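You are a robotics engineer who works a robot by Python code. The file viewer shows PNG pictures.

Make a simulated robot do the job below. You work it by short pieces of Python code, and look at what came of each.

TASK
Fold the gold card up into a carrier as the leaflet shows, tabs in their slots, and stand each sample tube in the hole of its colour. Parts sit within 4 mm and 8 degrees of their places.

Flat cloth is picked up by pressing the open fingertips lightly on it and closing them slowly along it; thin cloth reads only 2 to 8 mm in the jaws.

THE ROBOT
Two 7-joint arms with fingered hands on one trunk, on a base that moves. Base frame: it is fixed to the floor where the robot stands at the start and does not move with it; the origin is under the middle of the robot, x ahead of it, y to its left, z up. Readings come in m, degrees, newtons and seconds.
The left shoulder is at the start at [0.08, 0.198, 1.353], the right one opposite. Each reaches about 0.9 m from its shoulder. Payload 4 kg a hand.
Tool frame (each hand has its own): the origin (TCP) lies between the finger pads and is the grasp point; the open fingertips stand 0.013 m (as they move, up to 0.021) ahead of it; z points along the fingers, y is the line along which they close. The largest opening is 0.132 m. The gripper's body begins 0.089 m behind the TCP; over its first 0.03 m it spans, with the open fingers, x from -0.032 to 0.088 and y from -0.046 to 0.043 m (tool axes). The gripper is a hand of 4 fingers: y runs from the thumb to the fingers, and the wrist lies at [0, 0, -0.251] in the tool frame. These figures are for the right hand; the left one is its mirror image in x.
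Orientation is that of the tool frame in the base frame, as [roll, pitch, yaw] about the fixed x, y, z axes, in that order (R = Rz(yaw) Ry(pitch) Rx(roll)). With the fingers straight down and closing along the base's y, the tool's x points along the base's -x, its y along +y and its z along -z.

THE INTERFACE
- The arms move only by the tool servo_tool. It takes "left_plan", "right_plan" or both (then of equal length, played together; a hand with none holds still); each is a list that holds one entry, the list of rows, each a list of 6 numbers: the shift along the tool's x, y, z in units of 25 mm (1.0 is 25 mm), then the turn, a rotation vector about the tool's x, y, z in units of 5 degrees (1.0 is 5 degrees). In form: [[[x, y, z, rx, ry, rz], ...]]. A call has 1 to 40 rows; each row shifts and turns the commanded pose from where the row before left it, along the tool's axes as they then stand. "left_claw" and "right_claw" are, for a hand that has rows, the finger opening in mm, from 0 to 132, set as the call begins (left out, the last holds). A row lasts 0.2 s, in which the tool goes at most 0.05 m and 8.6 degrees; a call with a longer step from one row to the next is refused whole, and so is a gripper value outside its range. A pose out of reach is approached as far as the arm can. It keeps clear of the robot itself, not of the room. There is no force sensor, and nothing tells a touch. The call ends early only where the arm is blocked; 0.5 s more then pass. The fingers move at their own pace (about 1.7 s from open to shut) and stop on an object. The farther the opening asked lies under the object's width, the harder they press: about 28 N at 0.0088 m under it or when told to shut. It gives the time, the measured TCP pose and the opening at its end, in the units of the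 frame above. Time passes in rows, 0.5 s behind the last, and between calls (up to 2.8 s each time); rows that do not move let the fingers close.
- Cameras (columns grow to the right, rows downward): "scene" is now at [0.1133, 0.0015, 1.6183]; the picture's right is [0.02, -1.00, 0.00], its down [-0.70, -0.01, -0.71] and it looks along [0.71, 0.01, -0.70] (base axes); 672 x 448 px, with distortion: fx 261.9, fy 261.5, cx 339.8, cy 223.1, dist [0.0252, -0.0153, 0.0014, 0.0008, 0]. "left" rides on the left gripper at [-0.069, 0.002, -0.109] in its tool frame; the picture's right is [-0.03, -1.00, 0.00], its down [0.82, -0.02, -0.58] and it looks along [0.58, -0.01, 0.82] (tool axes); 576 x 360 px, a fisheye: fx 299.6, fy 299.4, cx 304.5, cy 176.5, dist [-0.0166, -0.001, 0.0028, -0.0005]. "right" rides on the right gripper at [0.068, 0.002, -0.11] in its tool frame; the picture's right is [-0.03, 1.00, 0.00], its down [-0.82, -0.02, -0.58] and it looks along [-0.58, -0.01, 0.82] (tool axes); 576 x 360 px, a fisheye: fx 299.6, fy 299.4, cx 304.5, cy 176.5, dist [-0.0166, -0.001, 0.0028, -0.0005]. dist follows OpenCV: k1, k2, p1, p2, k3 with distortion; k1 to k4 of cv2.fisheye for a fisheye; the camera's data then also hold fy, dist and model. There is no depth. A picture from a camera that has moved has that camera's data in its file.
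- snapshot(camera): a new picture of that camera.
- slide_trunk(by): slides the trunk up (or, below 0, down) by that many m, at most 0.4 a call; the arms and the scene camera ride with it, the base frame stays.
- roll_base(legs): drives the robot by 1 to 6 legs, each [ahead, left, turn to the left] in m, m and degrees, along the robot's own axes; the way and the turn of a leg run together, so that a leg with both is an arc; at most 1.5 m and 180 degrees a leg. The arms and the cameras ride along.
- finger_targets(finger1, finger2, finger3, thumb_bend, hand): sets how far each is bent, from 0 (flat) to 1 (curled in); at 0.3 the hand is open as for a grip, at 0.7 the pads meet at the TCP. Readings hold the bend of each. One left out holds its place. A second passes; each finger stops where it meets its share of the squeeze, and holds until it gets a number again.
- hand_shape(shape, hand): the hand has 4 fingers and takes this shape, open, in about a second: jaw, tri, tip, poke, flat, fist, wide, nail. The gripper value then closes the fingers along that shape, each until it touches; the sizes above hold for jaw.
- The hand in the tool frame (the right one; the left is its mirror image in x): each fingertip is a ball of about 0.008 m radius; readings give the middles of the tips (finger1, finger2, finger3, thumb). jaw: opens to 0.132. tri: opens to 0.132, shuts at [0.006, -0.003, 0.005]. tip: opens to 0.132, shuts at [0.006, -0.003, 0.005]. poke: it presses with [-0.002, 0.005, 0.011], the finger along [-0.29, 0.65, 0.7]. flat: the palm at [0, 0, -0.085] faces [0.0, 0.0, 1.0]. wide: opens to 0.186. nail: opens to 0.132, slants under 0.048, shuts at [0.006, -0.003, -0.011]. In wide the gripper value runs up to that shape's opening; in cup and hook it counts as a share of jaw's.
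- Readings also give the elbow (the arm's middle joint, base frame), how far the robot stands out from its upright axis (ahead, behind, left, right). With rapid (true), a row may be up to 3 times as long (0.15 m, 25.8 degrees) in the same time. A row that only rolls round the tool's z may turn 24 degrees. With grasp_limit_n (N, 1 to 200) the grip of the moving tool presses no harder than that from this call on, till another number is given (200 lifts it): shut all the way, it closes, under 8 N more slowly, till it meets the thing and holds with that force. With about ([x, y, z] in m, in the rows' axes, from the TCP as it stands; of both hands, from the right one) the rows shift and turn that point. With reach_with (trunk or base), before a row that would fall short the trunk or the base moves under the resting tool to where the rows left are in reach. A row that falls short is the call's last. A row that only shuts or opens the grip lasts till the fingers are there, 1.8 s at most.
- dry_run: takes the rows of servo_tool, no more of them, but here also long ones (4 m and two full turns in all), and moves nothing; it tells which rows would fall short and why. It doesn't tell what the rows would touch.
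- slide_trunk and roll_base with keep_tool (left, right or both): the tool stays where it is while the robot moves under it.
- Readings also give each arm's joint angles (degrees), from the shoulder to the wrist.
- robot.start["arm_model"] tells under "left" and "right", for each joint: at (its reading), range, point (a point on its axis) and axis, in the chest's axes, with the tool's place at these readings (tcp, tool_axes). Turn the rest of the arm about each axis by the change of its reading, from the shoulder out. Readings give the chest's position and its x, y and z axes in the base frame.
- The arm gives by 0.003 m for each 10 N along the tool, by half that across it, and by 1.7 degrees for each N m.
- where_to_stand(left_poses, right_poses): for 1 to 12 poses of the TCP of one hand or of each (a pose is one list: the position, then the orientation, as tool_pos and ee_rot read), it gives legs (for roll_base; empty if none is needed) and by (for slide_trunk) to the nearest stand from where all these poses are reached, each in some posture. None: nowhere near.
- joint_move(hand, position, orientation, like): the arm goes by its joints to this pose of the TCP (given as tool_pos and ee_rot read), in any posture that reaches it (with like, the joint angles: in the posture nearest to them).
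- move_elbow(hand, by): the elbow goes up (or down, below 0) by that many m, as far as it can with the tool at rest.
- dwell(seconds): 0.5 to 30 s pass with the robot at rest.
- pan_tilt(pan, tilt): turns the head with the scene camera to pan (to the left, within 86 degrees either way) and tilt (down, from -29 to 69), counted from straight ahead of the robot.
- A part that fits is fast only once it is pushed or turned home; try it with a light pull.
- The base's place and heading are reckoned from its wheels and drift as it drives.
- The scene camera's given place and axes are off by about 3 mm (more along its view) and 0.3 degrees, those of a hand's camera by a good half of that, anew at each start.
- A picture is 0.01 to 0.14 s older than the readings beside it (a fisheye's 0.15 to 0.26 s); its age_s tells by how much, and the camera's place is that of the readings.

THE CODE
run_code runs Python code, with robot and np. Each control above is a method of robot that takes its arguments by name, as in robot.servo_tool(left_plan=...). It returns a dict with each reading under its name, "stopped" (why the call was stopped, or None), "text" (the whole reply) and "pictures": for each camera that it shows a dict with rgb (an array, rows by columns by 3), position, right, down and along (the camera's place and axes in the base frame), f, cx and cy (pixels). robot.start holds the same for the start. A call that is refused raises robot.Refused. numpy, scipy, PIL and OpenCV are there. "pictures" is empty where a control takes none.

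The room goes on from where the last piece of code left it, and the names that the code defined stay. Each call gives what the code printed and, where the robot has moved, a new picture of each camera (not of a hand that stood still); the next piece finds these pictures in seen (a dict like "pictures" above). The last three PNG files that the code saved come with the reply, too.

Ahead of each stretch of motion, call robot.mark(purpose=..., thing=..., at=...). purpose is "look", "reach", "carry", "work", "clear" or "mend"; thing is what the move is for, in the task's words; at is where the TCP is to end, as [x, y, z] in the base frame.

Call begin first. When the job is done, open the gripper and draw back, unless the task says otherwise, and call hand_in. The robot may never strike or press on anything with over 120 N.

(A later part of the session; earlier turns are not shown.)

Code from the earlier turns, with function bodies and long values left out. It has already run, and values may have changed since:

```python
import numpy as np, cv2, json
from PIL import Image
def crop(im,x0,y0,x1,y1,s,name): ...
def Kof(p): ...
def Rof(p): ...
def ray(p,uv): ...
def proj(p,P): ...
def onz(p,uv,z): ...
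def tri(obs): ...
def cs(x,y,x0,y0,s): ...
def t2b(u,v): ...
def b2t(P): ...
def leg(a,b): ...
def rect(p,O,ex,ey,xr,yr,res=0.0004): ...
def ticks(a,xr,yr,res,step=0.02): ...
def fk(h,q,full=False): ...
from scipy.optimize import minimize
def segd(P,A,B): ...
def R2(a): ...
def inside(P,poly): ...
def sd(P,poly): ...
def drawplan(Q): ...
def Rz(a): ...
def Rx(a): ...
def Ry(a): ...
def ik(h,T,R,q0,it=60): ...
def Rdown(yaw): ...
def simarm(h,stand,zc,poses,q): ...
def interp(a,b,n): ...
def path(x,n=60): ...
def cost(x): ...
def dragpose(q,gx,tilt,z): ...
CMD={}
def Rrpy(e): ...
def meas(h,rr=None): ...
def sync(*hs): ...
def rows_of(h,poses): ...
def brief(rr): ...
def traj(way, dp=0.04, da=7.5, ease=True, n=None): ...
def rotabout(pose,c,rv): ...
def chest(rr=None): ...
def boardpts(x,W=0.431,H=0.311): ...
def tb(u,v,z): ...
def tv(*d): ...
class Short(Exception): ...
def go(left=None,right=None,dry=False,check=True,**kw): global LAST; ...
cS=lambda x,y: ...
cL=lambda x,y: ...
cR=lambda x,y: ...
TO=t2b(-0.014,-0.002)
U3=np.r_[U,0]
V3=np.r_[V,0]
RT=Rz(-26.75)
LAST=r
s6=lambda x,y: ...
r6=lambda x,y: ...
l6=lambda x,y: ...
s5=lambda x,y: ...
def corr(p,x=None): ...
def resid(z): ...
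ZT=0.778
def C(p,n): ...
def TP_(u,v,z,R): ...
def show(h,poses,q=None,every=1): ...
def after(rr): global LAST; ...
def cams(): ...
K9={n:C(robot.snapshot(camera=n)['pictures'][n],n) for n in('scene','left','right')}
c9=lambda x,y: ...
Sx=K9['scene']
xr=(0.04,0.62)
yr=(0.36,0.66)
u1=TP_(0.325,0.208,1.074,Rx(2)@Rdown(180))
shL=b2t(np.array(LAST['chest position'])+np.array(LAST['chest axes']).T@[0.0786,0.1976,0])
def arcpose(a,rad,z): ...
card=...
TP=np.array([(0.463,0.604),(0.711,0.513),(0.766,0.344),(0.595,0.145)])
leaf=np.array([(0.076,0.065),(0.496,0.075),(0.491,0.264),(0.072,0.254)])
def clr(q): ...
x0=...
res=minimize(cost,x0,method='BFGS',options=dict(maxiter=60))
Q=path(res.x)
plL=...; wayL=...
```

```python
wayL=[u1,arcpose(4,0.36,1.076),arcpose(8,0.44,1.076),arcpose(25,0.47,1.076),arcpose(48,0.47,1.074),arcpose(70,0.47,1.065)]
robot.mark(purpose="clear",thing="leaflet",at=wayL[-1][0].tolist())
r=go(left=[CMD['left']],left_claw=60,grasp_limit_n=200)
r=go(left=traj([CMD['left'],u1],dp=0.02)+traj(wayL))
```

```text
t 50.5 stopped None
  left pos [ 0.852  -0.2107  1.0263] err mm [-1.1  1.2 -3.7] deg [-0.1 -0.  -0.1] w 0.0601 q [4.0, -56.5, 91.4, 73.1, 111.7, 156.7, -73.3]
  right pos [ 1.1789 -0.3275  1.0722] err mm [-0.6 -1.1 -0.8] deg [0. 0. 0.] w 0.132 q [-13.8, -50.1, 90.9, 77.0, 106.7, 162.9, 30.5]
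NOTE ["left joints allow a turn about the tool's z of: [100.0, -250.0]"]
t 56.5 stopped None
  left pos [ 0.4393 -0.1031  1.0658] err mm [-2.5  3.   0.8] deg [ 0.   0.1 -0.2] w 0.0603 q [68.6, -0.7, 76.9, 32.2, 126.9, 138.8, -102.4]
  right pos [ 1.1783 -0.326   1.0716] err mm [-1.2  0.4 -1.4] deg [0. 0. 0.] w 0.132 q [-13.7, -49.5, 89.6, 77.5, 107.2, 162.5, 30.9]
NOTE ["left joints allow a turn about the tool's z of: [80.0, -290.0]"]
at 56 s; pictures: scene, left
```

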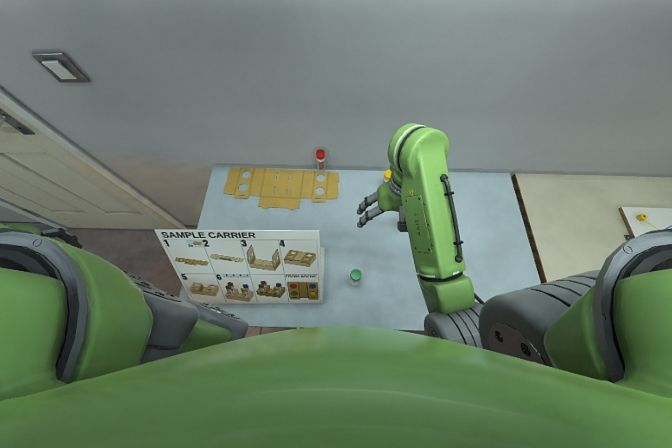

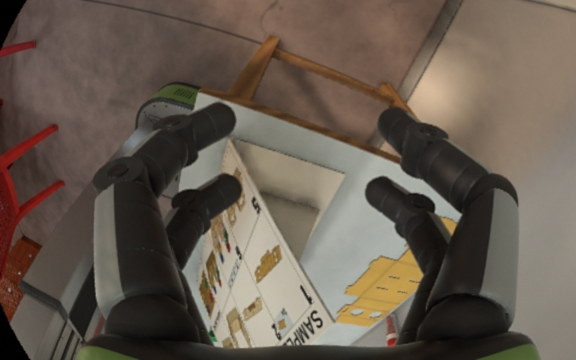

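```python
robot.mark(purpose="reach",thing="gold card",at=tb(0.467,0.505,0.79).tolist())
after(robot.slide_trunk(by=-0.115))
def presspose(q,lean,zb,gx=0.153,gy=-0.018):
    R=RT@Rz(q[2])@Rx(lean)@Rdown(90)
    c=tb(*(q[:2]+R2(q[2])@[gx,gy]),zb)
    return (c-R@[0.018,0,0.005],R)
qs=np.array([0.311,0.523,-1.3])
Qf=np.vstack([qs,(qs+Q[0])/2,Q])
def leanof(q): return float(np.interp(q[0],[0.31,0.42,0.56],[24,18,0]))
pre=presspose(qs,24,0.85)
mid=TP_(0.58,0.38,0.945,Rx(12)@Rdown(90))
pl=traj([CMD['right'],mid,pre])
dr=traj([pre]+[presspose(q,leanof(q),0.786) for q in Qf[::2]],dp=0.05)
show('right',pl+dr,every=2);print(len(pl),len(dr));rr=go(right=pl+dr,dry=True)
```

```text
t 58.4 stopped None
  left pos [ 0.4398 -0.1036  0.9507] err mm [0. 0. 0.] deg [0. 0. 0.] w 0.0603 q [68.6, -0.8, 76.9, 32.4, 126.6, 139.3, -102.8]
  right pos [ 1.1791 -0.3266  0.9586] err mm [0. 0. 0.] deg [0. 0. 0.] w 0.132 q [-13.8, -49.1, 89.2, 77.9, 105.8, 163.9, 29.5]
  base [0.9064, -0.6053, 64.8] [ 0.5479 -0.1218  1.3138]
[0.657 0.264 0.957] [-15. -43.  85.  77. 106. 163.  32.] 0.0 [ 0.74 -0.01  1.09] [0.66 0.26 1.21]
[0.613 0.33  0.95 ] [-20. -19.  62.  81. 105. 161.  37.] 0.0 [0.71 0.04 1.06] [0.61 0.3  1.2 ]
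[0.569 0.393 0.937] [-24.   6.  29.  91. 111. 151.  49.] 0.0 [0.68 0.09 1.03] [0.57 0.34 1.18]
[0.522 0.448 0.904] [-27.  21.   9.  87. 126. 128.  71.] 0.0002 [0.66 0.12 1.03] [0.52 0.37 1.14]
[0.476 0.502 0.87 ] [-30.  34.  -0.  72. 135. 104.  88.] 0.0001 [0.63 0.15 1.05] [0.47 0.4  1.1 ]
[0.464 0.516 0.838] [-31.  38.  -4.  65. 139.  93.  96.] 0.0 [0.62 0.15 1.06] [0.46 0.41 1.07]
[0.485 0.471 0.798] [-31.  28.  -4.  73. 139.  94.  97.] 0.0001 [0.65 0.11 1.03] [0.48 0.37 1.03]
[0.556 0.412 0.796] [-28.  15.  -1.  89. 132. 109.  97.] 0.0 [0.68 0.07 1.  ] [0.54 0.33 1.03]
[0.608 0.358 0.794] [-23.   7.   2.  98. 128. 124.  96.] 0.0 [0.71 0.04 0.99] [0.59 0.31 1.04]
[0.661 0.3   0.792] [-14.  -1.   4. 106. 127. 136.  92.] 0.0 [0.73 0.   0.98] [0.65 0.29 1.04]
[0.726 0.23  0.791] [ -2. -14.   5. 118. 127. 139.  86.] 0.0 [ 0.75 -0.07  0.98] [0.73 0.23 1.04]
[0.795 0.162 0.791] [ 16. -25.   5. 127. 130. 135.  72.] 0.0001 [ 0.72 -0.13  0.99] [0.79 0.16 1.04]
[0.868 0.099 0.791] [ 44. -30.   6. 129. 132. 132.  43.] 0.0 [ 0.66 -0.13  1.  ] [0.87 0.1  1.04]
[0.948 0.046 0.791] [ 69. -25.   9. 122. 129. 135.  10.] 0.0 [ 0.67 -0.07  0.99] [0.95 0.05 1.04]
[1.033 0.013 0.791] [ 81. -14.  13. 109. 127. 138. -16.] 0.0001 [ 0.74 -0.04  0.98] [1.03 0.01 1.04]
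[1.07  0.017 0.791] [ 82.  -8.  14. 102. 128. 137. -30.] 0.0 [ 0.77 -0.03  0.98] [1.07 0.02 1.04]
[1.078 0.034 0.791] [ 79.  -6.  14. 100. 128. 137. -38.] 0.0001 [ 0.78 -0.03  0.99] [1.08 0.03 1.04]
10 23
right hand would fall short: row 23, 25, 26, 27, 28, 29, 30 (row 23: the arm would meet the robot's body; short by 0.039 m and 0.0 degrees; another posture of the arm reaches the last pose; with reach_with the robot looks for a place from which the rows are in reach)
right fingertips at the last pose, as now bent (base frame): [[1.374, -0.683, 0.784], [1.391, -0.651, 0.784], [1.521, -0.722, 0.784], [1.504, -0.753, 0.784]]
at 58 s; pictures: scene, right, left
```

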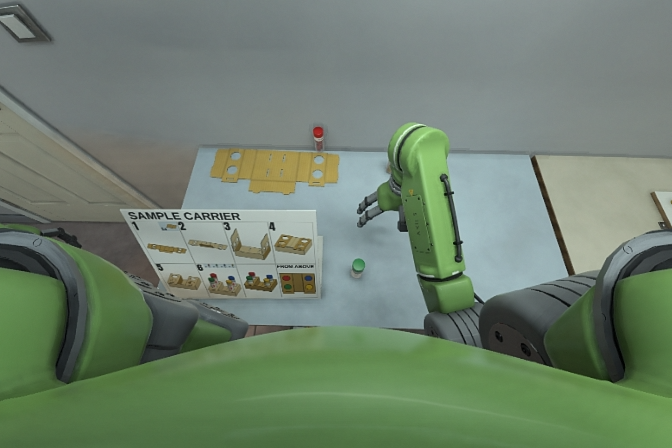

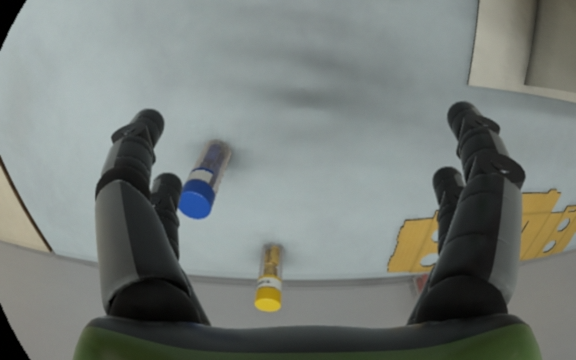

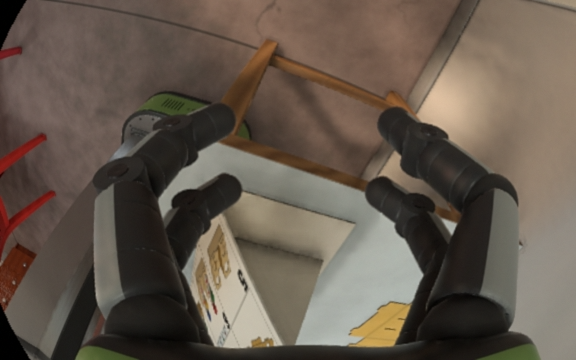

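```python
cc=np.array([0.90,0.037,0.779])
def tipose(tip,R,off): return (np.array(tip)-R@np.array(off),R)
for stand,zc in [((0.89,-0.44,90),1.25),((0.89,-0.47,90),1.22)]:
    print(stand,zc)
    st0=(np.array([1.05,0.03,0.86]),Rdown(90))
    Re=Rx(48)@Rdown(90);Rw=Rz(-18)@Rx(48)@Rdown(90)
    e0=tipose(cc+[0,-0.10,-0.03],Re,[-0.018,0,0.005]);e1=tipose(cc+[0,-0.06,0.035],Re,[-0.018,0,0.005])
    wa=tipose(cc+[0.15,-0.06,-0.03],Rw,[-0.018,0.074,0.005]);wb=tipose(cc+[0.07,-0.06,0.07],Rw,[-0.018,0.074,0.005])
    poses=[st0]+interp(st0,e0,4)+interp(e0,e1,2)+interp(e1,wa,3)+interp(wa,wb,2)
    for (T,R),(q,e,pts) in zip(poses,simarm('right',stand,zc,poses,[-5,-10,40,60,130,130,20])):
        print(T.round(3),q.round(0),round(e,4),pts[3].round(2),pts[5].round(2))
q1=np.array([0.90,0.037,0.])
res=minimize(cost,res.x-np.r_[np.zeros(12),0.015,0,0],method='BFGS',options=dict(maxiter=60))
Q=path(res.x);Qf=np.vstack([qs,(qs+Q[0])/2,Q])
print(np.c_[np.arange(len(Qf)),Qf,[clr(q) for q in Qf],[b2t(presspose(q,0,0)[0])[:2] for q in Qf]][::3].round(3))
```

```text
(0.89, -0.44, 90) 1.25
[1.05 0.03 0.86] [ -5. -17.  68.  65. 113. 156.  29.] 0.0 [ 1.08 -0.26  1.01] [1.05 0.03 1.11]
[1.012 0.003 0.83 ] [-14. -21.  43.  98. 123. 140.  49.] 0.0 [ 1.08 -0.32  0.95] [ 1.01 -0.05  1.08]
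[ 0.975 -0.024  0.799] [-26. -25.  26. 114. 132. 114.  75.] 0.0 [ 1.1  -0.39  0.93] [ 0.98 -0.13  1.03]
[ 0.938 -0.052  0.769] [-43. -29.  16. 117. 128.  93. 105.] 0.0 [ 1.14 -0.42  0.93] [ 0.94 -0.2   0.97]
[ 0.9   -0.079  0.739] [-63. -27.   9. 111. 111.  86. 135.] 0.0 [ 1.17 -0.4   0.93] [ 0.9  -0.27  0.91]
[ 0.9   -0.059  0.771] [-58. -27.  12. 114. 113.  87. 126.] 0.0 [ 1.16 -0.41  0.93] [ 0.9  -0.25  0.94]
[ 0.9   -0.039  0.804] [-54. -26.  15. 116. 115.  90. 117.] 0.0 [ 1.15 -0.4   0.93] [ 0.9  -0.23  0.97]
[ 0.972 -0.046  0.782] [-46. -33.  11. 120. 117.  83. 123.] 0.0001 [ 1.17 -0.44  0.94] [ 0.95 -0.23  0.95]
[ 1.044 -0.053  0.761] [-34. -38.   8. 122. 123.  71. 126.] 0.0 [ 1.17 -0.49  0.95] [ 1.   -0.24  0.93]
[ 1.116 -0.061  0.739] [-14. -40.   5. 121. 133.  55. 121.] 0.0001 [ 1.13 -0.53  0.96] [ 1.06 -0.24  0.91]
[ 1.076 -0.061  0.789] [-30. -41.  10. 127. 121.  76. 123.] 0.0 [ 1.17 -0.51  0.96] [ 1.02 -0.24  0.96]
[ 1.036 -0.061  0.839] [-42. -39.  17. 130. 110.  97. 117.] 0.0 [ 1.18 -0.46  0.95] [ 0.98 -0.24  1.01]
(0.89, -0.47, 90) 1.22
[1.05 0.03 0.86] [ -5. -11.  72.  55. 111. 159.  26.] 0.0 [ 1.08 -0.26  1.01] [1.05 0.03 1.11]
[1.012 0.003 0.83 ] [-12. -15.  48.  91. 118. 146.  42.] 0.0 [ 1.07 -0.32  0.94] [ 1.01 -0.05  1.08]
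[ 0.975 -0.024  0.799] [-23. -19.  28. 112. 128. 123.  67.] 0.0 [ 1.08 -0.38  0.9 ] [ 0.98 -0.13  1.03]
[ 0.938 -0.052  0.769] [-38. -24.  17. 119. 128.  99.  95.] 0.0 [ 1.12 -0.43  0.9 ] [ 0.94 -0.2   0.97]
[ 0.9   -0.079  0.739] [-56. -25.   9. 115. 115.  86. 125.] 0.0 [ 1.16 -0.44  0.9 ] [ 0.9  -0.27  0.91]
[ 0.9   -0.059  0.771] [-52. -24.  12. 117. 116.  89. 116.] 0.0 [ 1.14 -0.43  0.89] [ 0.9  -0.25  0.94]
[ 0.9   -0.039  0.804] [-49. -22.  15. 118. 117.  93. 108.] 0.0 [ 1.12 -0.42  0.89] [ 0.9  -0.23  0.97]
[ 0.972 -0.046  0.782] [-40. -29.  12. 123. 121.  85. 112.] 0.0001 [ 1.15 -0.46  0.9 ] [ 0.95 -0.23  0.95]
[ 1.044 -0.053  0.761] [-28. -34.   9. 125. 127.  75. 114.] 0.0 [ 1.15 -0.51  0.91] [ 1.   -0.24  0.93]
[ 1.116 -0.061  0.739] [-11. -36.   6. 124. 136.  62. 110.] 0.0 [ 1.12 -0.54  0.92] [ 1.06 -0.24  0.91]
[ 1.076 -0.061  0.789] [-25. -36.  11. 129. 124.  81. 112.] 0.0 [ 1.14 -0.52  0.92] [ 1.02 -0.24  0.96]
[ 1.036 -0.061  0.839] [-36. -34.  18. 131. 112. 101. 106.] 0.0 [ 1.15 -0.47  0.91] [ 0.98 -0.24  1.01]
[[  0.      0.311   0.523  -1.3     0.005   0.159   0.24    0.298   0.144   0.02    0.464   0.52 ]
 [  3.      0.317   0.488  -1.371   0.041   0.153   0.222   0.263   0.109   0.055   0.469   0.484]
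 [  6.      0.332   0.481  -2.124   0.049   0.137   0.205   0.25    0.101   0.059   0.485   0.475]
 [  9.      0.355   0.472  -4.827   0.062   0.111   0.182   0.228   0.089   0.057   0.507   0.459]
 [ 12.      0.39    0.459 -10.942   0.077   0.078   0.15    0.192   0.071   0.047   0.54    0.43 ]
 [ 15.      0.441   0.441 -21.004   0.081   0.085   0.097   0.144   0.047   0.03    0.584   0.386]
 [ 18.      0.502   0.416 -32.411   0.059   0.115   0.024   0.094   0.02    0.021   0.632   0.333]
 [ 21.      0.568   0.379 -41.895   0.018   0.116   0.027   0.062   0.021   0.034   0.682   0.277]
 [ 24.      0.631   0.331 -46.591   0.073   0.105   0.028   0.039   0.031   0.073   0.736   0.219]
 [ 27.      0.689   0.275 -46.839   0.154   0.1     0.025   0.026   0.064   0.129   0.794   0.163]
 [ 30.      0.741   0.22  -44.501   0.227   0.109   0.027   0.025   0.071   0.188   0.85    0.113]
 [ 33.      0.786   0.175 -41.41    0.288   0.135   0.034   0.044   0.084   0.239   0.901   0.074]
 [ 36.      0.824   0.142 -38.369   0.336   0.167   0.044   0.046   0.115   0.279   0.943   0.047]
 [ 39.      0.853   0.118 -35.16    0.374   0.198   0.056   0.048   0.139   0.312   0.979   0.03 ]
 [ 42.      0.876   0.099 -31.52    0.403   0.226   0.073   0.042   0.156   0.34    1.006   0.019]
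 [ 45.      0.891   0.083 -27.306   0.428   0.255   0.096   0.053   0.166   0.369   1.027   0.013]
 [ 48.      0.9     0.069 -22.63    0.449   0.283   0.123   0.07    0.171   0.397   1.041   0.01 ]
 [ 51.      0.904   0.058 -17.637   0.468   0.31    0.151   0.08    0.174   0.424   1.05    0.012]
 [ 54.      0.905   0.05  -12.457   0.486   0.337   0.178   0.083   0.179   0.451   1.055   0.017]
 [ 57.      0.904   0.044  -7.16    0.505   0.363   0.202   0.078   0.183   0.477   1.056   0.025]
 [ 60.      0.901   0.039  -1.795   0.524   0.389   0.222   0.074   0.18    0.502   1.054   0.034]]
at 58 s; pictures: none, as the robot has not moved
```

```python
def cost(x):
    Q=path(x,45);C_=np.array([clr(q) for q in Q]);tv_=np.array([(q[:2]+R2(q[2])@[0.205,-0.018])[1] for q in Q])
    return np.log(np.exp(-C_/0.003).sum())*0.003+3*((np.diff(Q*[1,1,1/250],2,axis=0))**2).sum()+100*(np.minimum(tv_-0.016,0)**2).sum()
res=minimize(cost,res.x,method='BFGS',options=dict(maxiter=80))
Q=path(res.x);Qf=np.vstack([qs,(qs+Q[0])/2,Q])
print(np.c_[np.arange(len(Qf)),Qf,[clr(q) for q in Qf],[b2t(presspose(q,0,0)[0])[:2] for q in Qf]][::3].round(3))
K10=cams()
pre=presspose(qs,24,0.825)
pl=traj([CMD['right'],TP_(0.58,0.38,0.945,Rx(12)@Rdown(90)),presspose(qs+[0.01,-0.02,0],22,0.875),pre])
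robot.mark(purpose="reach",thing="gold card",at=presspose(qs,24,0.787)[0].tolist())
r=go(right=pl,right_claw=84)
```

```text
[[  0.      0.311   0.523  -1.3     0.005   0.159   0.24    0.298   0.144   0.02    0.464   0.52 ]
 [  3.      0.322   0.475  -2.837   0.057   0.146   0.214   0.245   0.095   0.062   0.475   0.468]
 [  6.      0.351   0.431  -7.659   0.107   0.121   0.181   0.179   0.046   0.088   0.503   0.41 ]
 [  9.      0.381   0.385 -13.245   0.153   0.136   0.143   0.111  -0.004   0.113   0.53    0.35 ]
 [ 12.      0.411   0.337 -20.169   0.189   0.189   0.108   0.04   -0.056   0.137   0.555   0.285]
 [ 15.      0.443   0.29  -28.339   0.207   0.244   0.126  -0.023  -0.064   0.158   0.578   0.217]
 [ 18.      0.483   0.258 -35.404   0.192   0.261   0.156  -0.059  -0.061   0.171   0.607   0.169]
 [ 21.      0.537   0.257 -38.539   0.153   0.23    0.132  -0.028  -0.057   0.164   0.656   0.162]
 [ 24.      0.61    0.303 -35.396   0.103   0.151   0.045   0.011  -0.005   0.126   0.735   0.214]
 [ 27.      0.696   0.381 -27.428   0.073   0.045  -0.078   0.125   0.101   0.07    0.832   0.311]
 [ 30.      0.781   0.467 -17.9     0.103  -0.057  -0.009   0.233   0.206   0.014   0.926   0.42 ]
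 [ 33.      0.851   0.537 -10.      0.153  -0.034   0.074   0.322   0.279  -0.027   1.002   0.51 ]
 [ 36.      0.902   0.577  -4.874   0.199  -0.01    0.123   0.373   0.323  -0.048   1.054   0.564]
 [ 39.      0.937   0.588  -1.63    0.233   0.002   0.148   0.387   0.344  -0.046   1.09    0.584]
 [ 42.      0.96    0.569   0.713   0.255   0.008   0.13    0.369   0.341  -0.024   1.113   0.571]
 [ 45.      0.972   0.524   2.739   0.267   0.02    0.082   0.326   0.318   0.013   1.125   0.531]
 [ 48.      0.975   0.456   4.208   0.285   0.021   0.018   0.266   0.287   0.075   1.128   0.468]
 [ 51.      0.969   0.373   4.774   0.318   0.084  -0.036   0.197   0.26    0.156   1.122   0.386]
 [ 54.      0.955   0.279   4.194   0.367   0.172  -0.      0.134   0.238   0.253   1.107   0.29 ]
 [ 57.      0.934   0.178   2.712   0.43    0.266   0.095   0.099   0.213   0.36    1.086   0.185]
 [ 60.      0.909   0.072   0.714   0.504   0.364   0.194   0.073   0.187   0.473   1.062   0.074]]
t 61.8 stopped None
  left pos [ 0.4397 -0.1034  0.9502] err mm [-0.1  0.2 -0.5] deg [0. 0. 0.] w 0.0603 q [68.7, -1.2, 81.3, 28.2, 127.2, 138.6, -102.3]
  right pos [1.119  0.0036 0.8352] err mm [ 1.1 -1.4 -1.7] deg [0.  0.1 0.1] w 0.0829 q [-30.6, 24.5, 26.7, 44.2, 140.5, 89.6, 97.9]
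NOTE ["right joints allow a turn about the tool's z of: [70.0, -280.0]"]
at 62 s; pictures: scene, right
```

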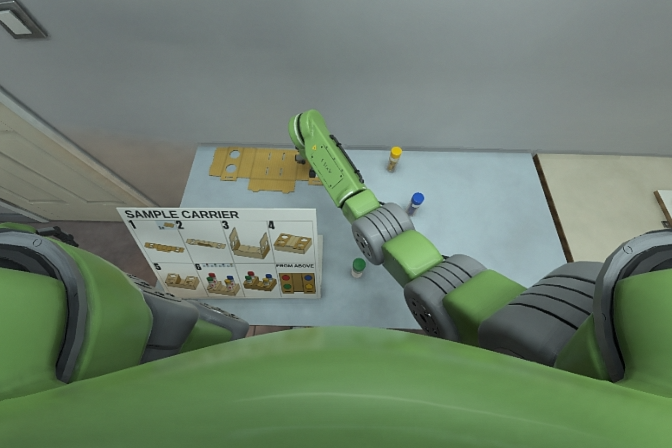

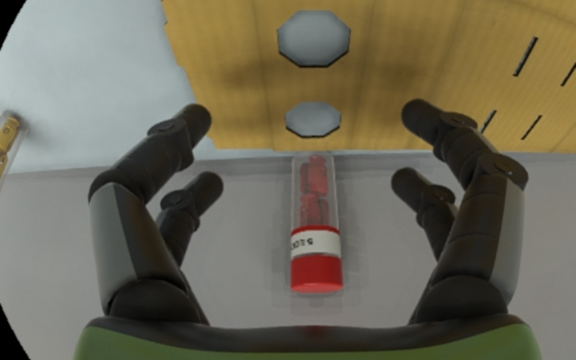

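```python
K11=cams()
xr=(0.2,0.58);yr=(0.40,0.63)
Image.fromarray(np.vstack([ticks(rect(p,[*TO,ZT+.001],U3,V3,xr,yr,0.00035),xr,yr,0.00035,0.01*2) for p in(K11['right'],K9['left'])])).save('a.png')
print(b2t(K11['right']['position']))
Wp=np.array([[0.311,0.523,-1.3],[0.314,0.497,-1.5],[0.355,0.472,-4.8],[0.441,0.441,-21],[0.502,0.416,-32.4],[0.566,0.377,-41.5],[0.631,0.331,-46],[0.689,0.275,-46.5],[0.741,0.222,-44.5],[0.786,0.18,-41.4],[0.826,0.152,-37],[0.862,0.128,-29],[0.888,0.10,-19.5],[0.90,0.068,-9],[0.90,0.037,0]])
from scipy.interpolate import PchipInterpolator
Qf=PchipInterpolator(np.arange(len(Wp)),Wp)(np.arange(0,len(Wp)-0.99,0.25))
print(np.c_[np.arange(len(Qf)),Qf,[clr(q) for q in Qf],[b2t(presspose(q,0,0)[0])[:2] for q in Qf],[(q[:2]+R2(q[2])@[0.205,-0.018])[1] for q in Qf]][::2].round(3))
```

```text
[0.4597 0.4056 0.9087]
[[  0.      0.311   0.523  -1.3     0.005   0.159   0.24    0.298   0.144   0.02    0.464   0.52    0.5  ]
 [  2.      0.312   0.51   -1.353   0.019   0.158   0.234   0.286   0.131   0.033   0.465   0.506   0.487]
 [  4.      0.314   0.497  -1.5     0.032   0.155   0.227   0.272   0.118   0.045   0.467   0.493   0.474]
 [  6.      0.328   0.485  -2.512   0.046   0.14    0.21    0.254   0.105   0.053   0.481   0.478   0.458]
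 [  8.      0.355   0.472  -4.8     0.062   0.11    0.181   0.228   0.089   0.057   0.507   0.459   0.437]
 [ 10.      0.396   0.456 -11.913   0.079   0.075   0.144   0.186   0.067   0.046   0.546   0.425   0.397]
 [ 12.      0.441   0.441 -21.      0.081   0.085   0.097   0.143   0.047   0.03    0.584   0.386   0.351]
 [ 14.      0.473   0.429 -27.108   0.073   0.105   0.059   0.117   0.032   0.023   0.609   0.359   0.319]
 [ 16.      0.502   0.416 -32.4     0.059   0.115   0.024   0.094   0.02    0.021   0.631   0.334   0.291]
 [ 18.      0.534   0.398 -37.462   0.042   0.12    0.019   0.072   0.016   0.026   0.655   0.305   0.259]
 [ 20.      0.566   0.377 -41.5     0.023   0.119   0.029   0.061   0.018   0.037   0.681   0.276   0.228]
 [ 22.      0.599   0.355 -44.39    0.034   0.112   0.03    0.059   0.025   0.053   0.708   0.248   0.199]
 [ 24.      0.631   0.331 -46.      0.072   0.105   0.027   0.039   0.031   0.074   0.737   0.221   0.171]
 [ 26.      0.661   0.303 -46.362   0.113   0.102   0.025   0.026   0.041   0.101   0.766   0.193   0.143]
 [ 28.      0.689   0.275 -46.5     0.153   0.101   0.024   0.027   0.064   0.129   0.794   0.164   0.114]
 [ 30.      0.716   0.248 -45.804   0.191   0.103   0.024   0.027   0.071   0.158   0.822   0.138   0.088]
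 [ 32.      0.741   0.222 -44.5     0.225   0.108   0.026   0.026   0.072   0.186   0.85    0.115   0.065]
 [ 34.      0.764   0.199 -43.101   0.257   0.116   0.028   0.03    0.078   0.212   0.876   0.095   0.046]
 [ 36.      0.786   0.18  -41.4     0.284   0.13    0.031   0.044   0.085   0.235   0.901   0.079   0.031]
 [ 38.      0.807   0.165 -39.455   0.308   0.145   0.033   0.056   0.1     0.254   0.925   0.068   0.021]
 [ 40.      0.826   0.152 -37.      0.33    0.161   0.038   0.051   0.115   0.273   0.948   0.06    0.014]
 [ 42.      0.845   0.14  -33.376   0.351   0.181   0.048   0.048   0.129   0.294   0.973   0.056   0.012]
 [ 44.      0.862   0.128 -29.      0.373   0.205   0.063   0.038   0.14    0.318   0.996   0.054   0.013]
 [ 46.      0.877   0.115 -24.411   0.396   0.232   0.084   0.035   0.15    0.346   1.016   0.051   0.013]
 [ 48.      0.888   0.1   -19.5     0.421   0.263   0.11    0.05    0.159   0.376   1.032   0.049   0.015]
 [ 50.      0.896   0.084 -14.215   0.448   0.297   0.141   0.066   0.165   0.41    1.044   0.047   0.016]
 [ 52.      0.9     0.068  -9.      0.476   0.332   0.173   0.072   0.174   0.445   1.051   0.044   0.018]
 [ 54.      0.9     0.052  -4.32    0.503   0.366   0.202   0.07    0.179   0.479   1.053   0.041   0.019]
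 [ 56.      0.9     0.037   0.      0.53    0.397   0.228   0.075   0.178   0.511   1.053   0.037   0.019]]
at 62 s; pictures: a.png
```

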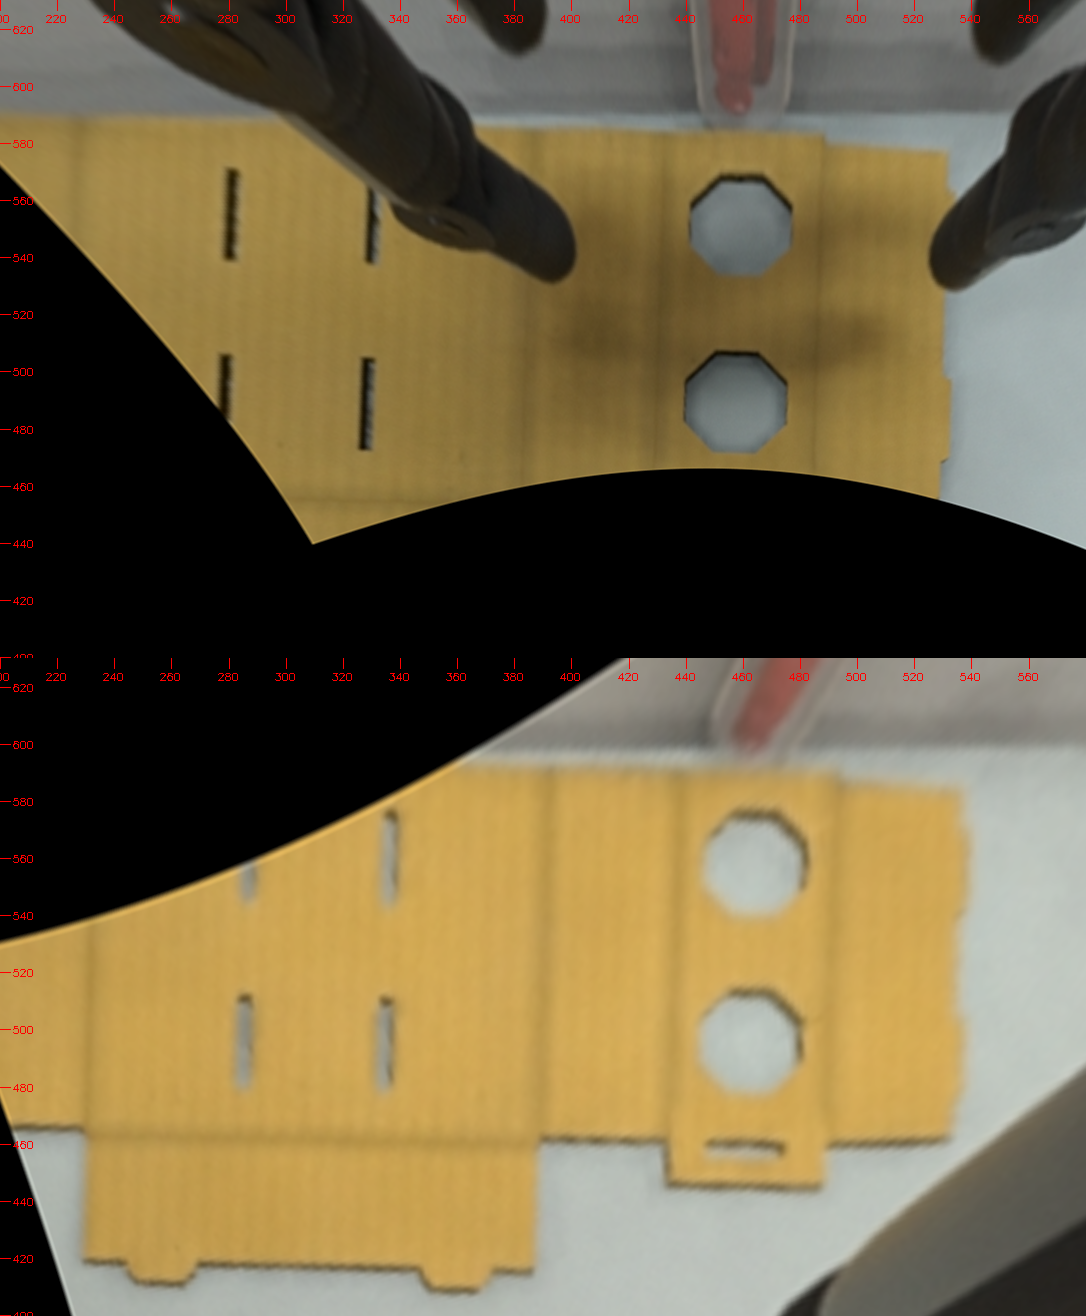

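```python
sync('right')
Qf[:8]+=np.outer(np.linspace(1,0,8),np.array([0.307,0.522,-1.4])-Qf[0])
def tips(h,rr=None):
    rr=rr or LAST;p,R=meas(h,rr);return p+np.array(rr[h+'_fingertips'])@R.T
print(LAST['right_fingertips'])
pl=[presspose(Qf[0],24,z) for z in (0.815,0.802,0.794,0.790,0.7875)]
r=go(right=pl);print(r['right_fingertips'],r['right_bend']);print(b2t(tips('right')))
```

```text
[[0.0179, 0.0498, 0.0057], [-0.0175, 0.0499, 0.0047], [-0.0175, -0.0501, 0.0052], [0.0182, -0.049, 0.0051]]
t 63.2 stopped None
  left pos [ 0.4397 -0.1041  0.9503] err mm [-0.1 -0.5 -0.4] deg [-0.  -0.1 -0. ] w 0.0603 q [68.7, -1.3, 80.4, 28.7, 127.7, 137.7, -101.7]
  right pos [1.1116 0.0082 0.8045] err mm [-2.2  2.5  5.1] deg [ 0.   0.3 -0. ] w 0.0826 q [-31.3, 28.4, 20.9, 39.3, 142.8, 81.5, 103.8]
NOTE ["right joints allow a turn about the tool's z of: [70.0, -280.0]"]
[[0.0176, 0.0488, 0.0047], [-0.0175, 0.0499, 0.0047], [-0.0175, -0.0501, 0.0052], [0.0181, -0.0498, 0.0047]] [0.45, 0.45, 0.44, 0.45]
[[0.4076 0.503  0.7933]
 [0.4074 0.5351 0.8075]
 [0.5074 0.5328 0.8066]
 [0.5062 0.5    0.7926]]
at 63 s; pictures: scene, right
```

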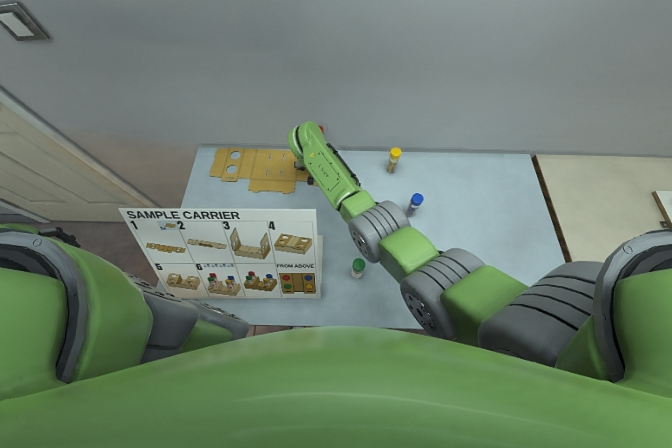

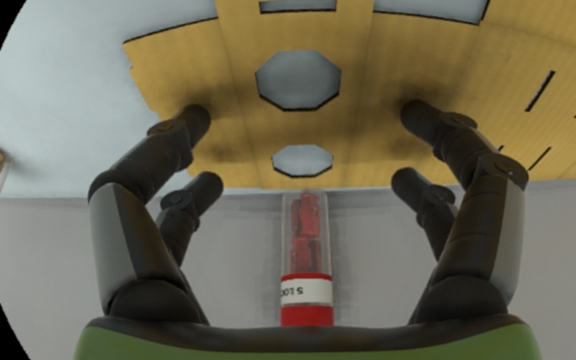

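```python
zb=0.7885
robot.mark(purpose="carry",thing="gold card",at=presspose(Qf[28],0,zb)[0].tolist())
pl=traj([CMD['right']]+[presspose(q,leanof(q),zb) for q in Qf[1:9]],dp=0.014,da=2.5)
r=go(right=pl);print(b2t(tips('right')))
```

```text
t 65.0 stopped None
  left pos [ 0.4396 -0.1037  0.9502] err mm [-0.2 -0.1 -0.5] deg [-0.  -0.1 -0. ] w 0.0603 q [68.7, -1.3, 80.4, 28.7, 127.7, 137.8, -101.7]
  right pos [ 1.1262 -0.0665  0.8033] err mm [-3.5  1.4  3.5] deg [0.5 0.5 0.1] w 0.0841 q [-30.0, 8.3, 33.0, 55.2, 139.6, 93.7, 98.8]
NOTE ["right joints allow a turn about the tool's z of: [70.0, -280.0]"]
[[0.4509 0.4451 0.7928]
 [0.4552 0.4778 0.806 ]
 [0.5549 0.4698 0.8044]
 [0.5517 0.4367 0.7917]]
at 65 s; pictures: scene, right
```

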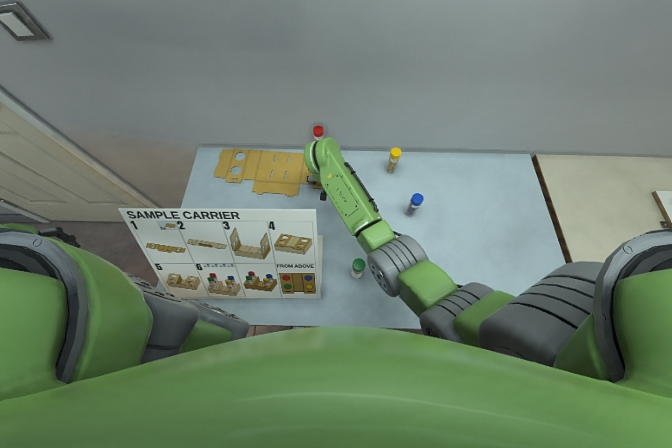

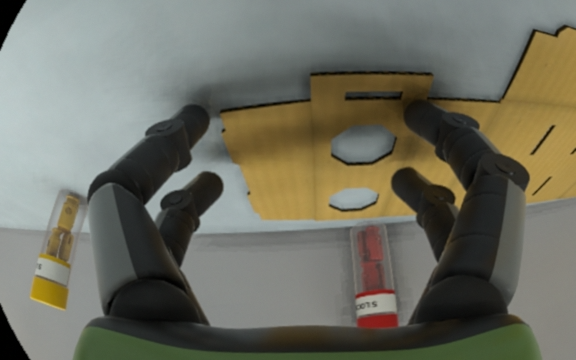

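```python
K12=cams();HIST=[K12]
xr=(0.2,0.58);yr=(0.38,0.61)
Image.fromarray(np.vstack([ticks(rect(p,[*TO,z],U3,V3,xr,yr,0.00035),xr,yr,0.00035,0.02) for p,z in((K12['right'],0.784),(K11['right'],0.784))])).save('a.png')
xr=(0.05,0.58)
Image.fromarray(ticks(rect(K12['scene'],[*TO,0.784],U3,V3,xr,yr,0.0004),xr,yr,0.0004,0.02)).save('b.png')
crop(K12['right']['rgb'],170,40,470,250,4,'c.png')
print(b2t(K12['right']['position']))
```

```text
[0.4939 0.3505 0.8821]
at 65 s; pictures: a.png, b.png, c.png
```

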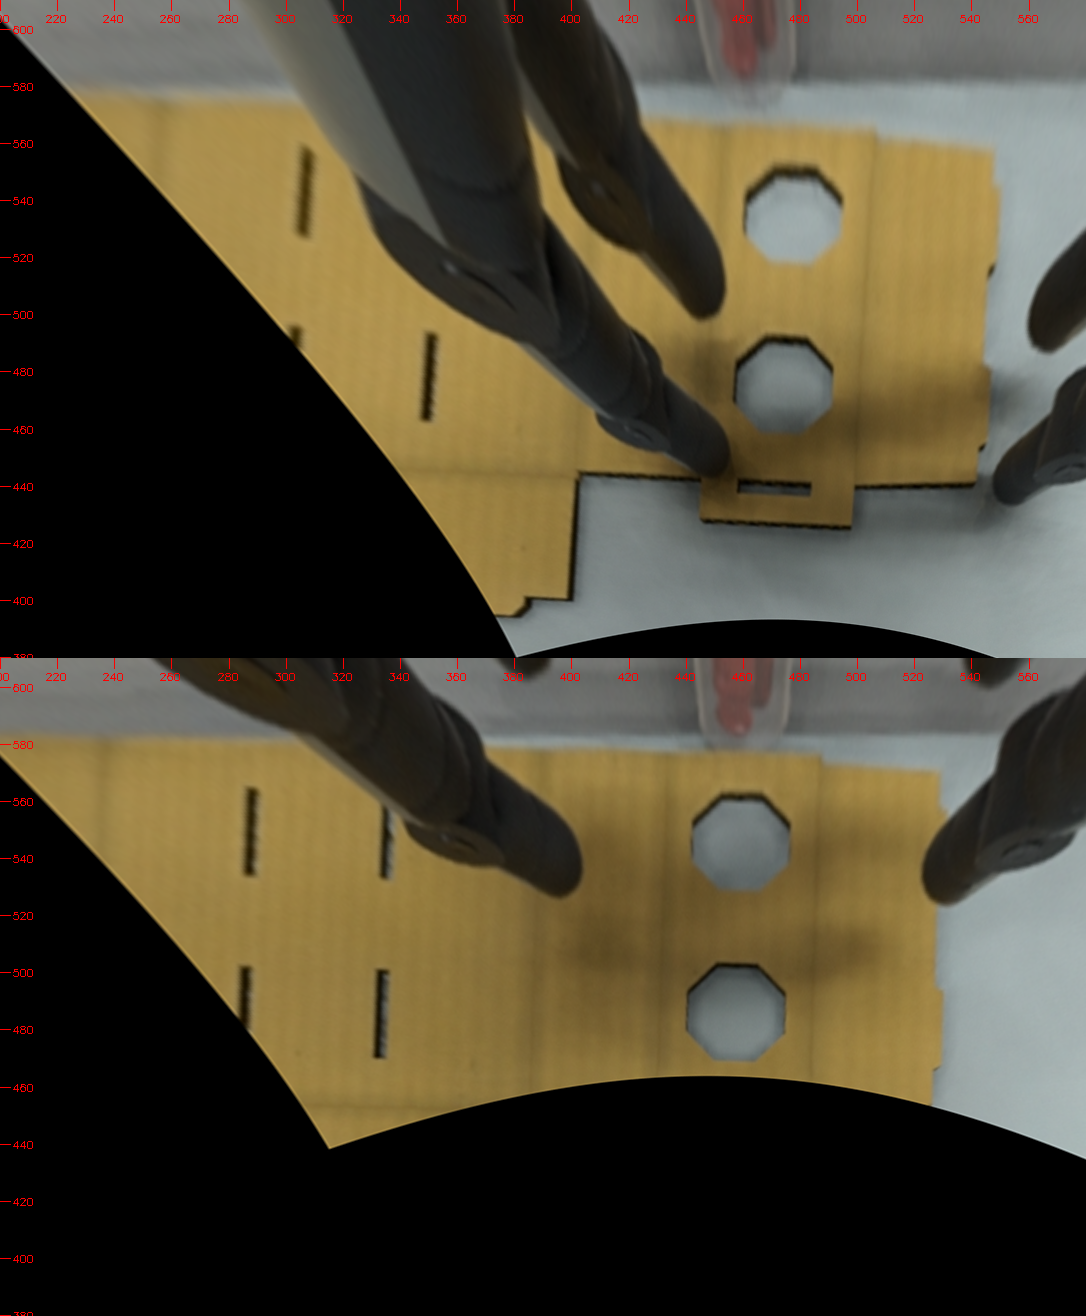

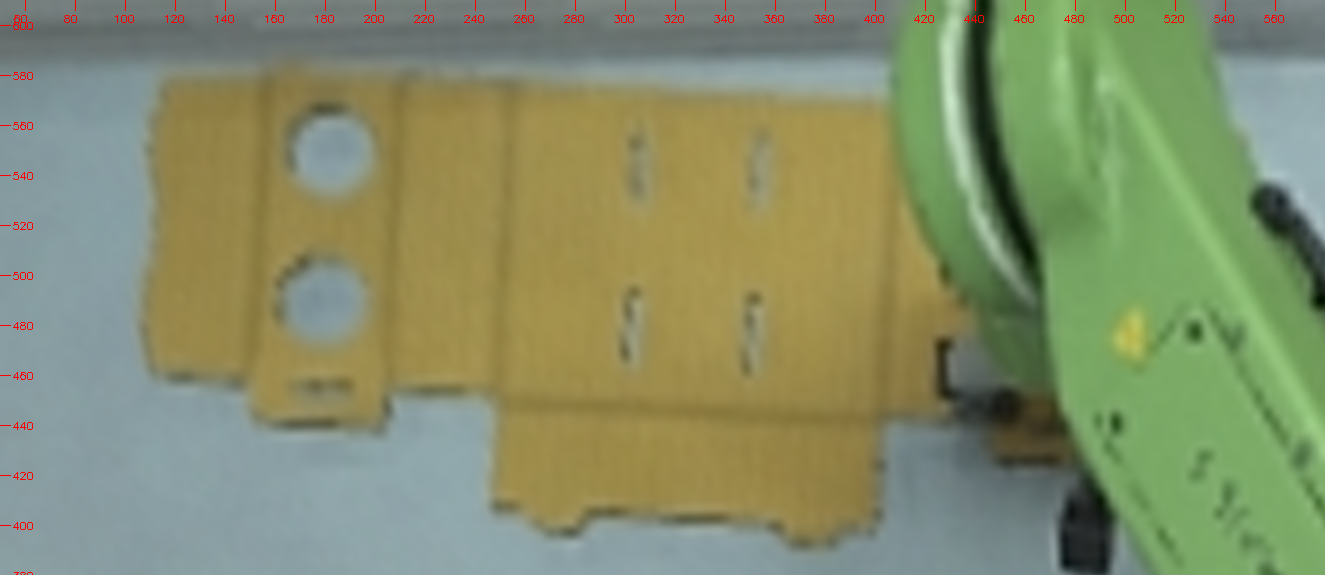

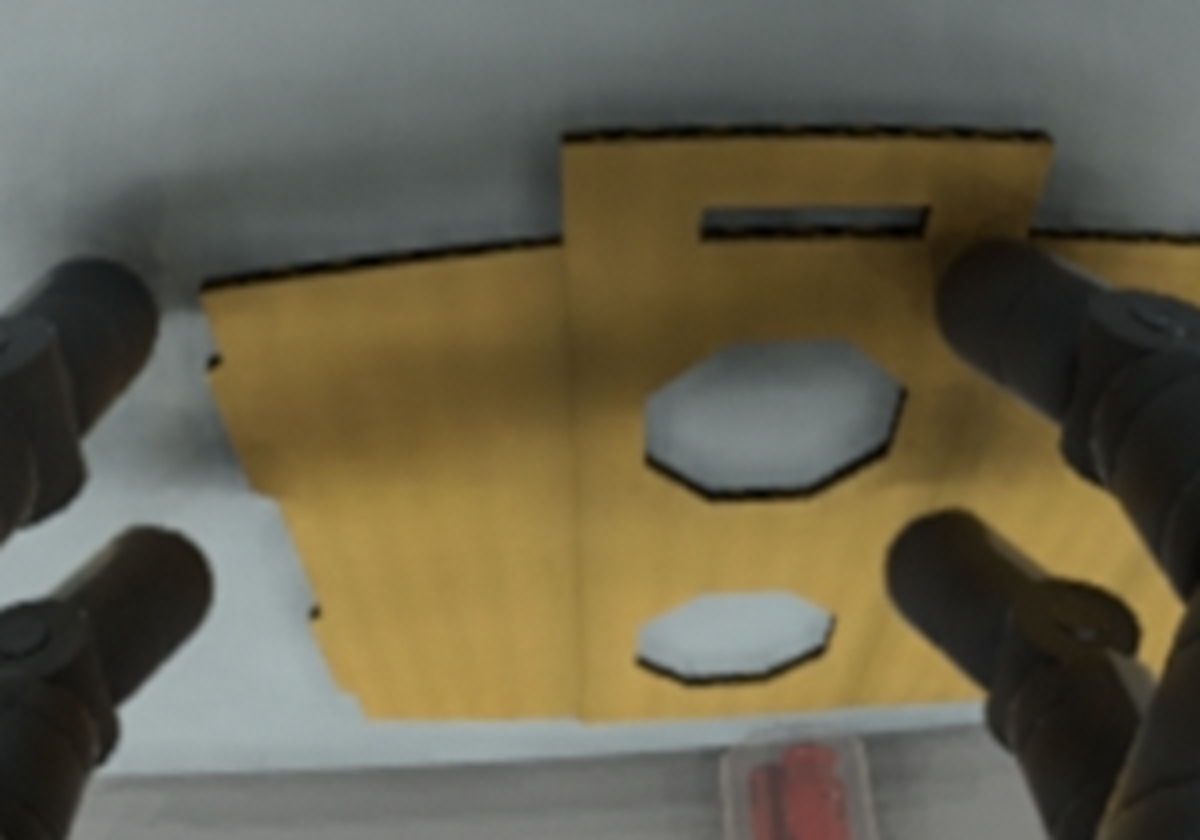

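```python
ZT=0.782
card=np.array([(-220,62.5),(220,62.5),(220,-62.5),(174,-62.5),(174,-78),(120,-78),(120,-62.5),(77,-62.5),(77,-107),(62,-114),(-62,-114),(-77,-107),(-77,-62.5),(-120,-62.5),(-120,-78),(-174,-78),(-174,-62.5),(-220,-62.5)])/1000.
qc=np.array([0.329,0.513,-3.2])
def pinchpose(q,lean,zb): return presspose(q,lean,zb,gx=0.192,gy=-0.030)
p,R=CMD['right']
pl=[(p+[0,0,0.005],R),(p+[0,0,0.012],R)]+traj([(p+[0,0,0.012],R),pinchpose(qc,24,0.803)],dp=0.02)
robot.mark(purpose="reach",thing="gold card",at=pinchpose(qc,24,0.788)[0].tolist())
r=go(right=pl,right_claw=66);print(b2t(tips('right')))
```

```text
t 66.5 stopped None
  left pos [ 0.4397 -0.1036  0.9503] err mm [-0.1  0.  -0.4] deg [0. 0. 0.] w 0.0603 q [68.7, -1.3, 80.5, 28.7, 127.7, 137.8, -101.7]
  right pos [ 1.1512 -0.0469  0.8152] err mm [-3.5 -0.7  0.3] deg [-0.4 -0.2 -0.2] w 0.0656 q [-27.5, 11.3, 32.2, 53.5, 139.7, 91.7, 95.8]
NOTE ["right joints allow a turn about the tool's z of: [70.0, -280.0]"]
[[0.473  0.4725 0.8029]
 [0.4782 0.5046 0.8171]
 [0.5575 0.501  0.8181]
 [0.5573 0.4682 0.8043]]
at 66 s; pictures: scene, right
```

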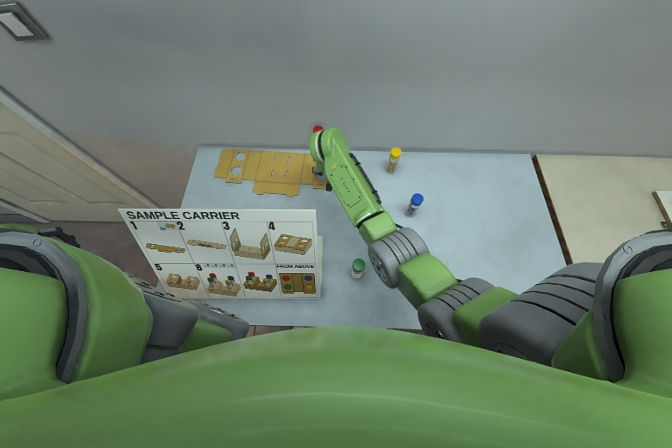

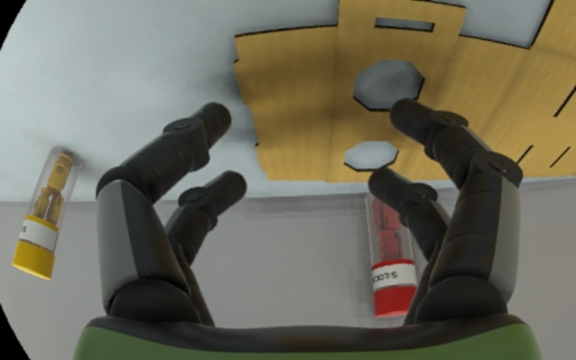

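```python
HIST.append(cams())
r=go(right=[pinchpose(qc,24,z) for z in (0.796,0.791,0.7885)]);print(b2t(tips('right')))
r=go(right=[CMD['right']],right_claw=42,grasp_limit_n=5);print(b2t(tips('right')),r['right_fingertips'])
Wp=np.array([qc,[0.345,0.492,-4],[0.385,0.466,-9],[0.441,0.443,-20],[0.502,0.416,-32],[0.566,0.377,-41],[0.631,0.331,-45.5],[0.689,0.277,-45.5],[0.741,0.230,-43],[0.786,0.195,-39],[0.83,0.17,-33],[0.868,0.142,-25],[0.892,0.108,-16],[0.90,0.072,-7],[0.90,0.037,0]])
Qf=PchipInterpolator(np.arange(len(Wp)),Wp)(np.arange(0,len(Wp)-0.99,0.25))
print(np.c_[np.arange(len(Qf)),Qf,[clr(q) for q in Qf],[b2t(pinchpose(q,0,0)[0])[:2] for q in Qf],[(q[:2]+R2(q[2])@[0.225,-0.03])[1] for q in Qf]][::2].round(3))
```

```text
t 67.4 stopped None
  left pos [ 0.4397 -0.1036  0.9503] err mm [-0.1  0.  -0.4] deg [0. 0. 0.] w 0.0603 q [68.7, -1.3, 80.4, 28.7, 127.7, 137.8, -101.7]
  right pos [ 1.1516 -0.0447  0.8018] err mm [-3.1  1.5  1.4] deg [-0.3 -0.1 -0.3] w 0.0652 q [-27.6, 12.2, 30.1, 52.4, 140.7, 88.9, 97.5]
NOTE ["right joints allow a turn about the tool's z of: [70.0, -280.0]"]
[[0.4748 0.4749 0.7894]
 [0.4776 0.5068 0.8038]
 [0.5579 0.5024 0.8044]
 [0.5567 0.4703 0.7908]]
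t 68.7 stopped None
  left pos [ 0.4397 -0.1036  0.9502] err mm [-0.1  0.  -0.5] deg [-0.  -0.1 -0. ] w 0.0603 q [68.7, -1.3, 80.4, 28.7, 127.7, 137.8, -101.7]
  right pos [ 1.1516 -0.0451  0.8017] err mm [-3.1  1.1  1.3] deg [-0.3 -0.1 -0.2] w 0.0416 q [-27.6, 12.2, 30.1, 52.4, 140.7, 89.0, 97.5]
NOTE ["right joints allow a turn about the tool's z of: [70.0, -280.0]"]
[[0.4874 0.4743 0.7901]
 [0.4882 0.506  0.8044]
 [0.5466 0.5031 0.8044]
 [0.5447 0.47   0.7899]] [[0.0172, 0.0284, 0.0049], [-0.0176, 0.0294, 0.0047], [-0.018, -0.0291, 0.0051], [0.0182, -0.029, 0.005]]
[[  0.      0.329   0.513  -3.2     0.021   0.146   0.225   0.282   0.134   0.024   0.52    0.49    0.47 ]
 [  2.      0.335   0.503  -3.428   0.031   0.14    0.216   0.27    0.124   0.033   0.526   0.48    0.46 ]
 [  4.      0.345   0.492  -4.      0.042   0.129   0.203   0.255   0.112   0.042   0.536   0.467   0.446]
 [  6.      0.362   0.479  -5.813   0.057   0.109   0.183   0.233   0.097   0.048   0.552   0.448   0.427]
 [  8.      0.385   0.466  -9.      0.071   0.086   0.16    0.208   0.081   0.05    0.573   0.424   0.401]
 [ 10.      0.412   0.455 -13.925   0.08    0.072   0.136   0.18    0.066   0.044   0.595   0.397   0.371]
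 [ 12.      0.441   0.443 -20.      0.081   0.081   0.104   0.151   0.051   0.035   0.617   0.366   0.338]
 [ 14.      0.471   0.43  -26.149   0.075   0.102   0.068   0.124   0.036   0.029   0.638   0.335   0.304]
 [ 16.      0.502   0.416 -32.      0.061   0.116   0.03    0.098   0.023   0.026   0.658   0.304   0.271]
 [ 18.      0.534   0.398 -37.036   0.044   0.121   0.019   0.076   0.019   0.032   0.68    0.273   0.238]
 [ 20.      0.566   0.377 -41.      0.027   0.12    0.029   0.063   0.02    0.043   0.703   0.242   0.207]
 [ 22.      0.599   0.355 -44.      0.04    0.114   0.031   0.061   0.026   0.059   0.729   0.213   0.177]
 [ 24.      0.631   0.331 -45.5     0.078   0.107   0.028   0.043   0.033   0.08    0.757   0.186   0.149]
 [ 26.      0.661   0.304 -45.5     0.118   0.105   0.026   0.03    0.044   0.107   0.787   0.159   0.123]
 [ 28.      0.689   0.277 -45.5     0.157   0.104   0.024   0.031   0.068   0.134   0.815   0.132   0.095]
 [ 30.      0.716   0.252 -44.635   0.192   0.105   0.023   0.032   0.072   0.161   0.844   0.109   0.073]
 [ 32.      0.741   0.23  -43.      0.224   0.109   0.023   0.033   0.075   0.186   0.873   0.09    0.055]
 [ 34.      0.764   0.211 -41.215   0.253   0.116   0.024   0.037   0.08    0.209   0.9     0.076   0.04 ]
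 [ 36.      0.786   0.195 -39.      0.278   0.128   0.026   0.051   0.087   0.23    0.928   0.065   0.03 ]
 [ 38.      0.808   0.182 -36.257   0.302   0.141   0.028   0.063   0.103   0.249   0.956   0.059   0.025]
 [ 40.      0.83    0.17  -33.      0.325   0.159   0.034   0.057   0.12    0.27    0.984   0.055   0.022]
 [ 42.      0.85    0.157 -29.202   0.349   0.181   0.045   0.056   0.135   0.294   1.012   0.052   0.021]
 [ 44.      0.868   0.142 -25.      0.374   0.207   0.062   0.043   0.149   0.32    1.037   0.05    0.02 ]
 [ 46.      0.882   0.126 -20.566   0.401   0.237   0.086   0.044   0.16    0.351   1.058   0.047   0.018]
 [ 48.      0.892   0.108 -16.      0.428   0.27    0.115   0.061   0.168   0.383   1.073   0.044   0.017]
 [ 50.      0.898   0.09  -11.359   0.455   0.304   0.146   0.072   0.174   0.417   1.083   0.04    0.016]
 [ 52.      0.9     0.072  -7.      0.483   0.338   0.176   0.077   0.181   0.451   1.089   0.037   0.015]
 [ 54.      0.9     0.054  -3.266   0.509   0.37    0.204   0.075   0.185   0.483   1.091   0.031   0.012]
 [ 56.      0.9     0.037   0.      0.534   0.398   0.229   0.081   0.184   0.512   1.092   0.025   0.007]]
at 69 s; pictures: scene, right
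```

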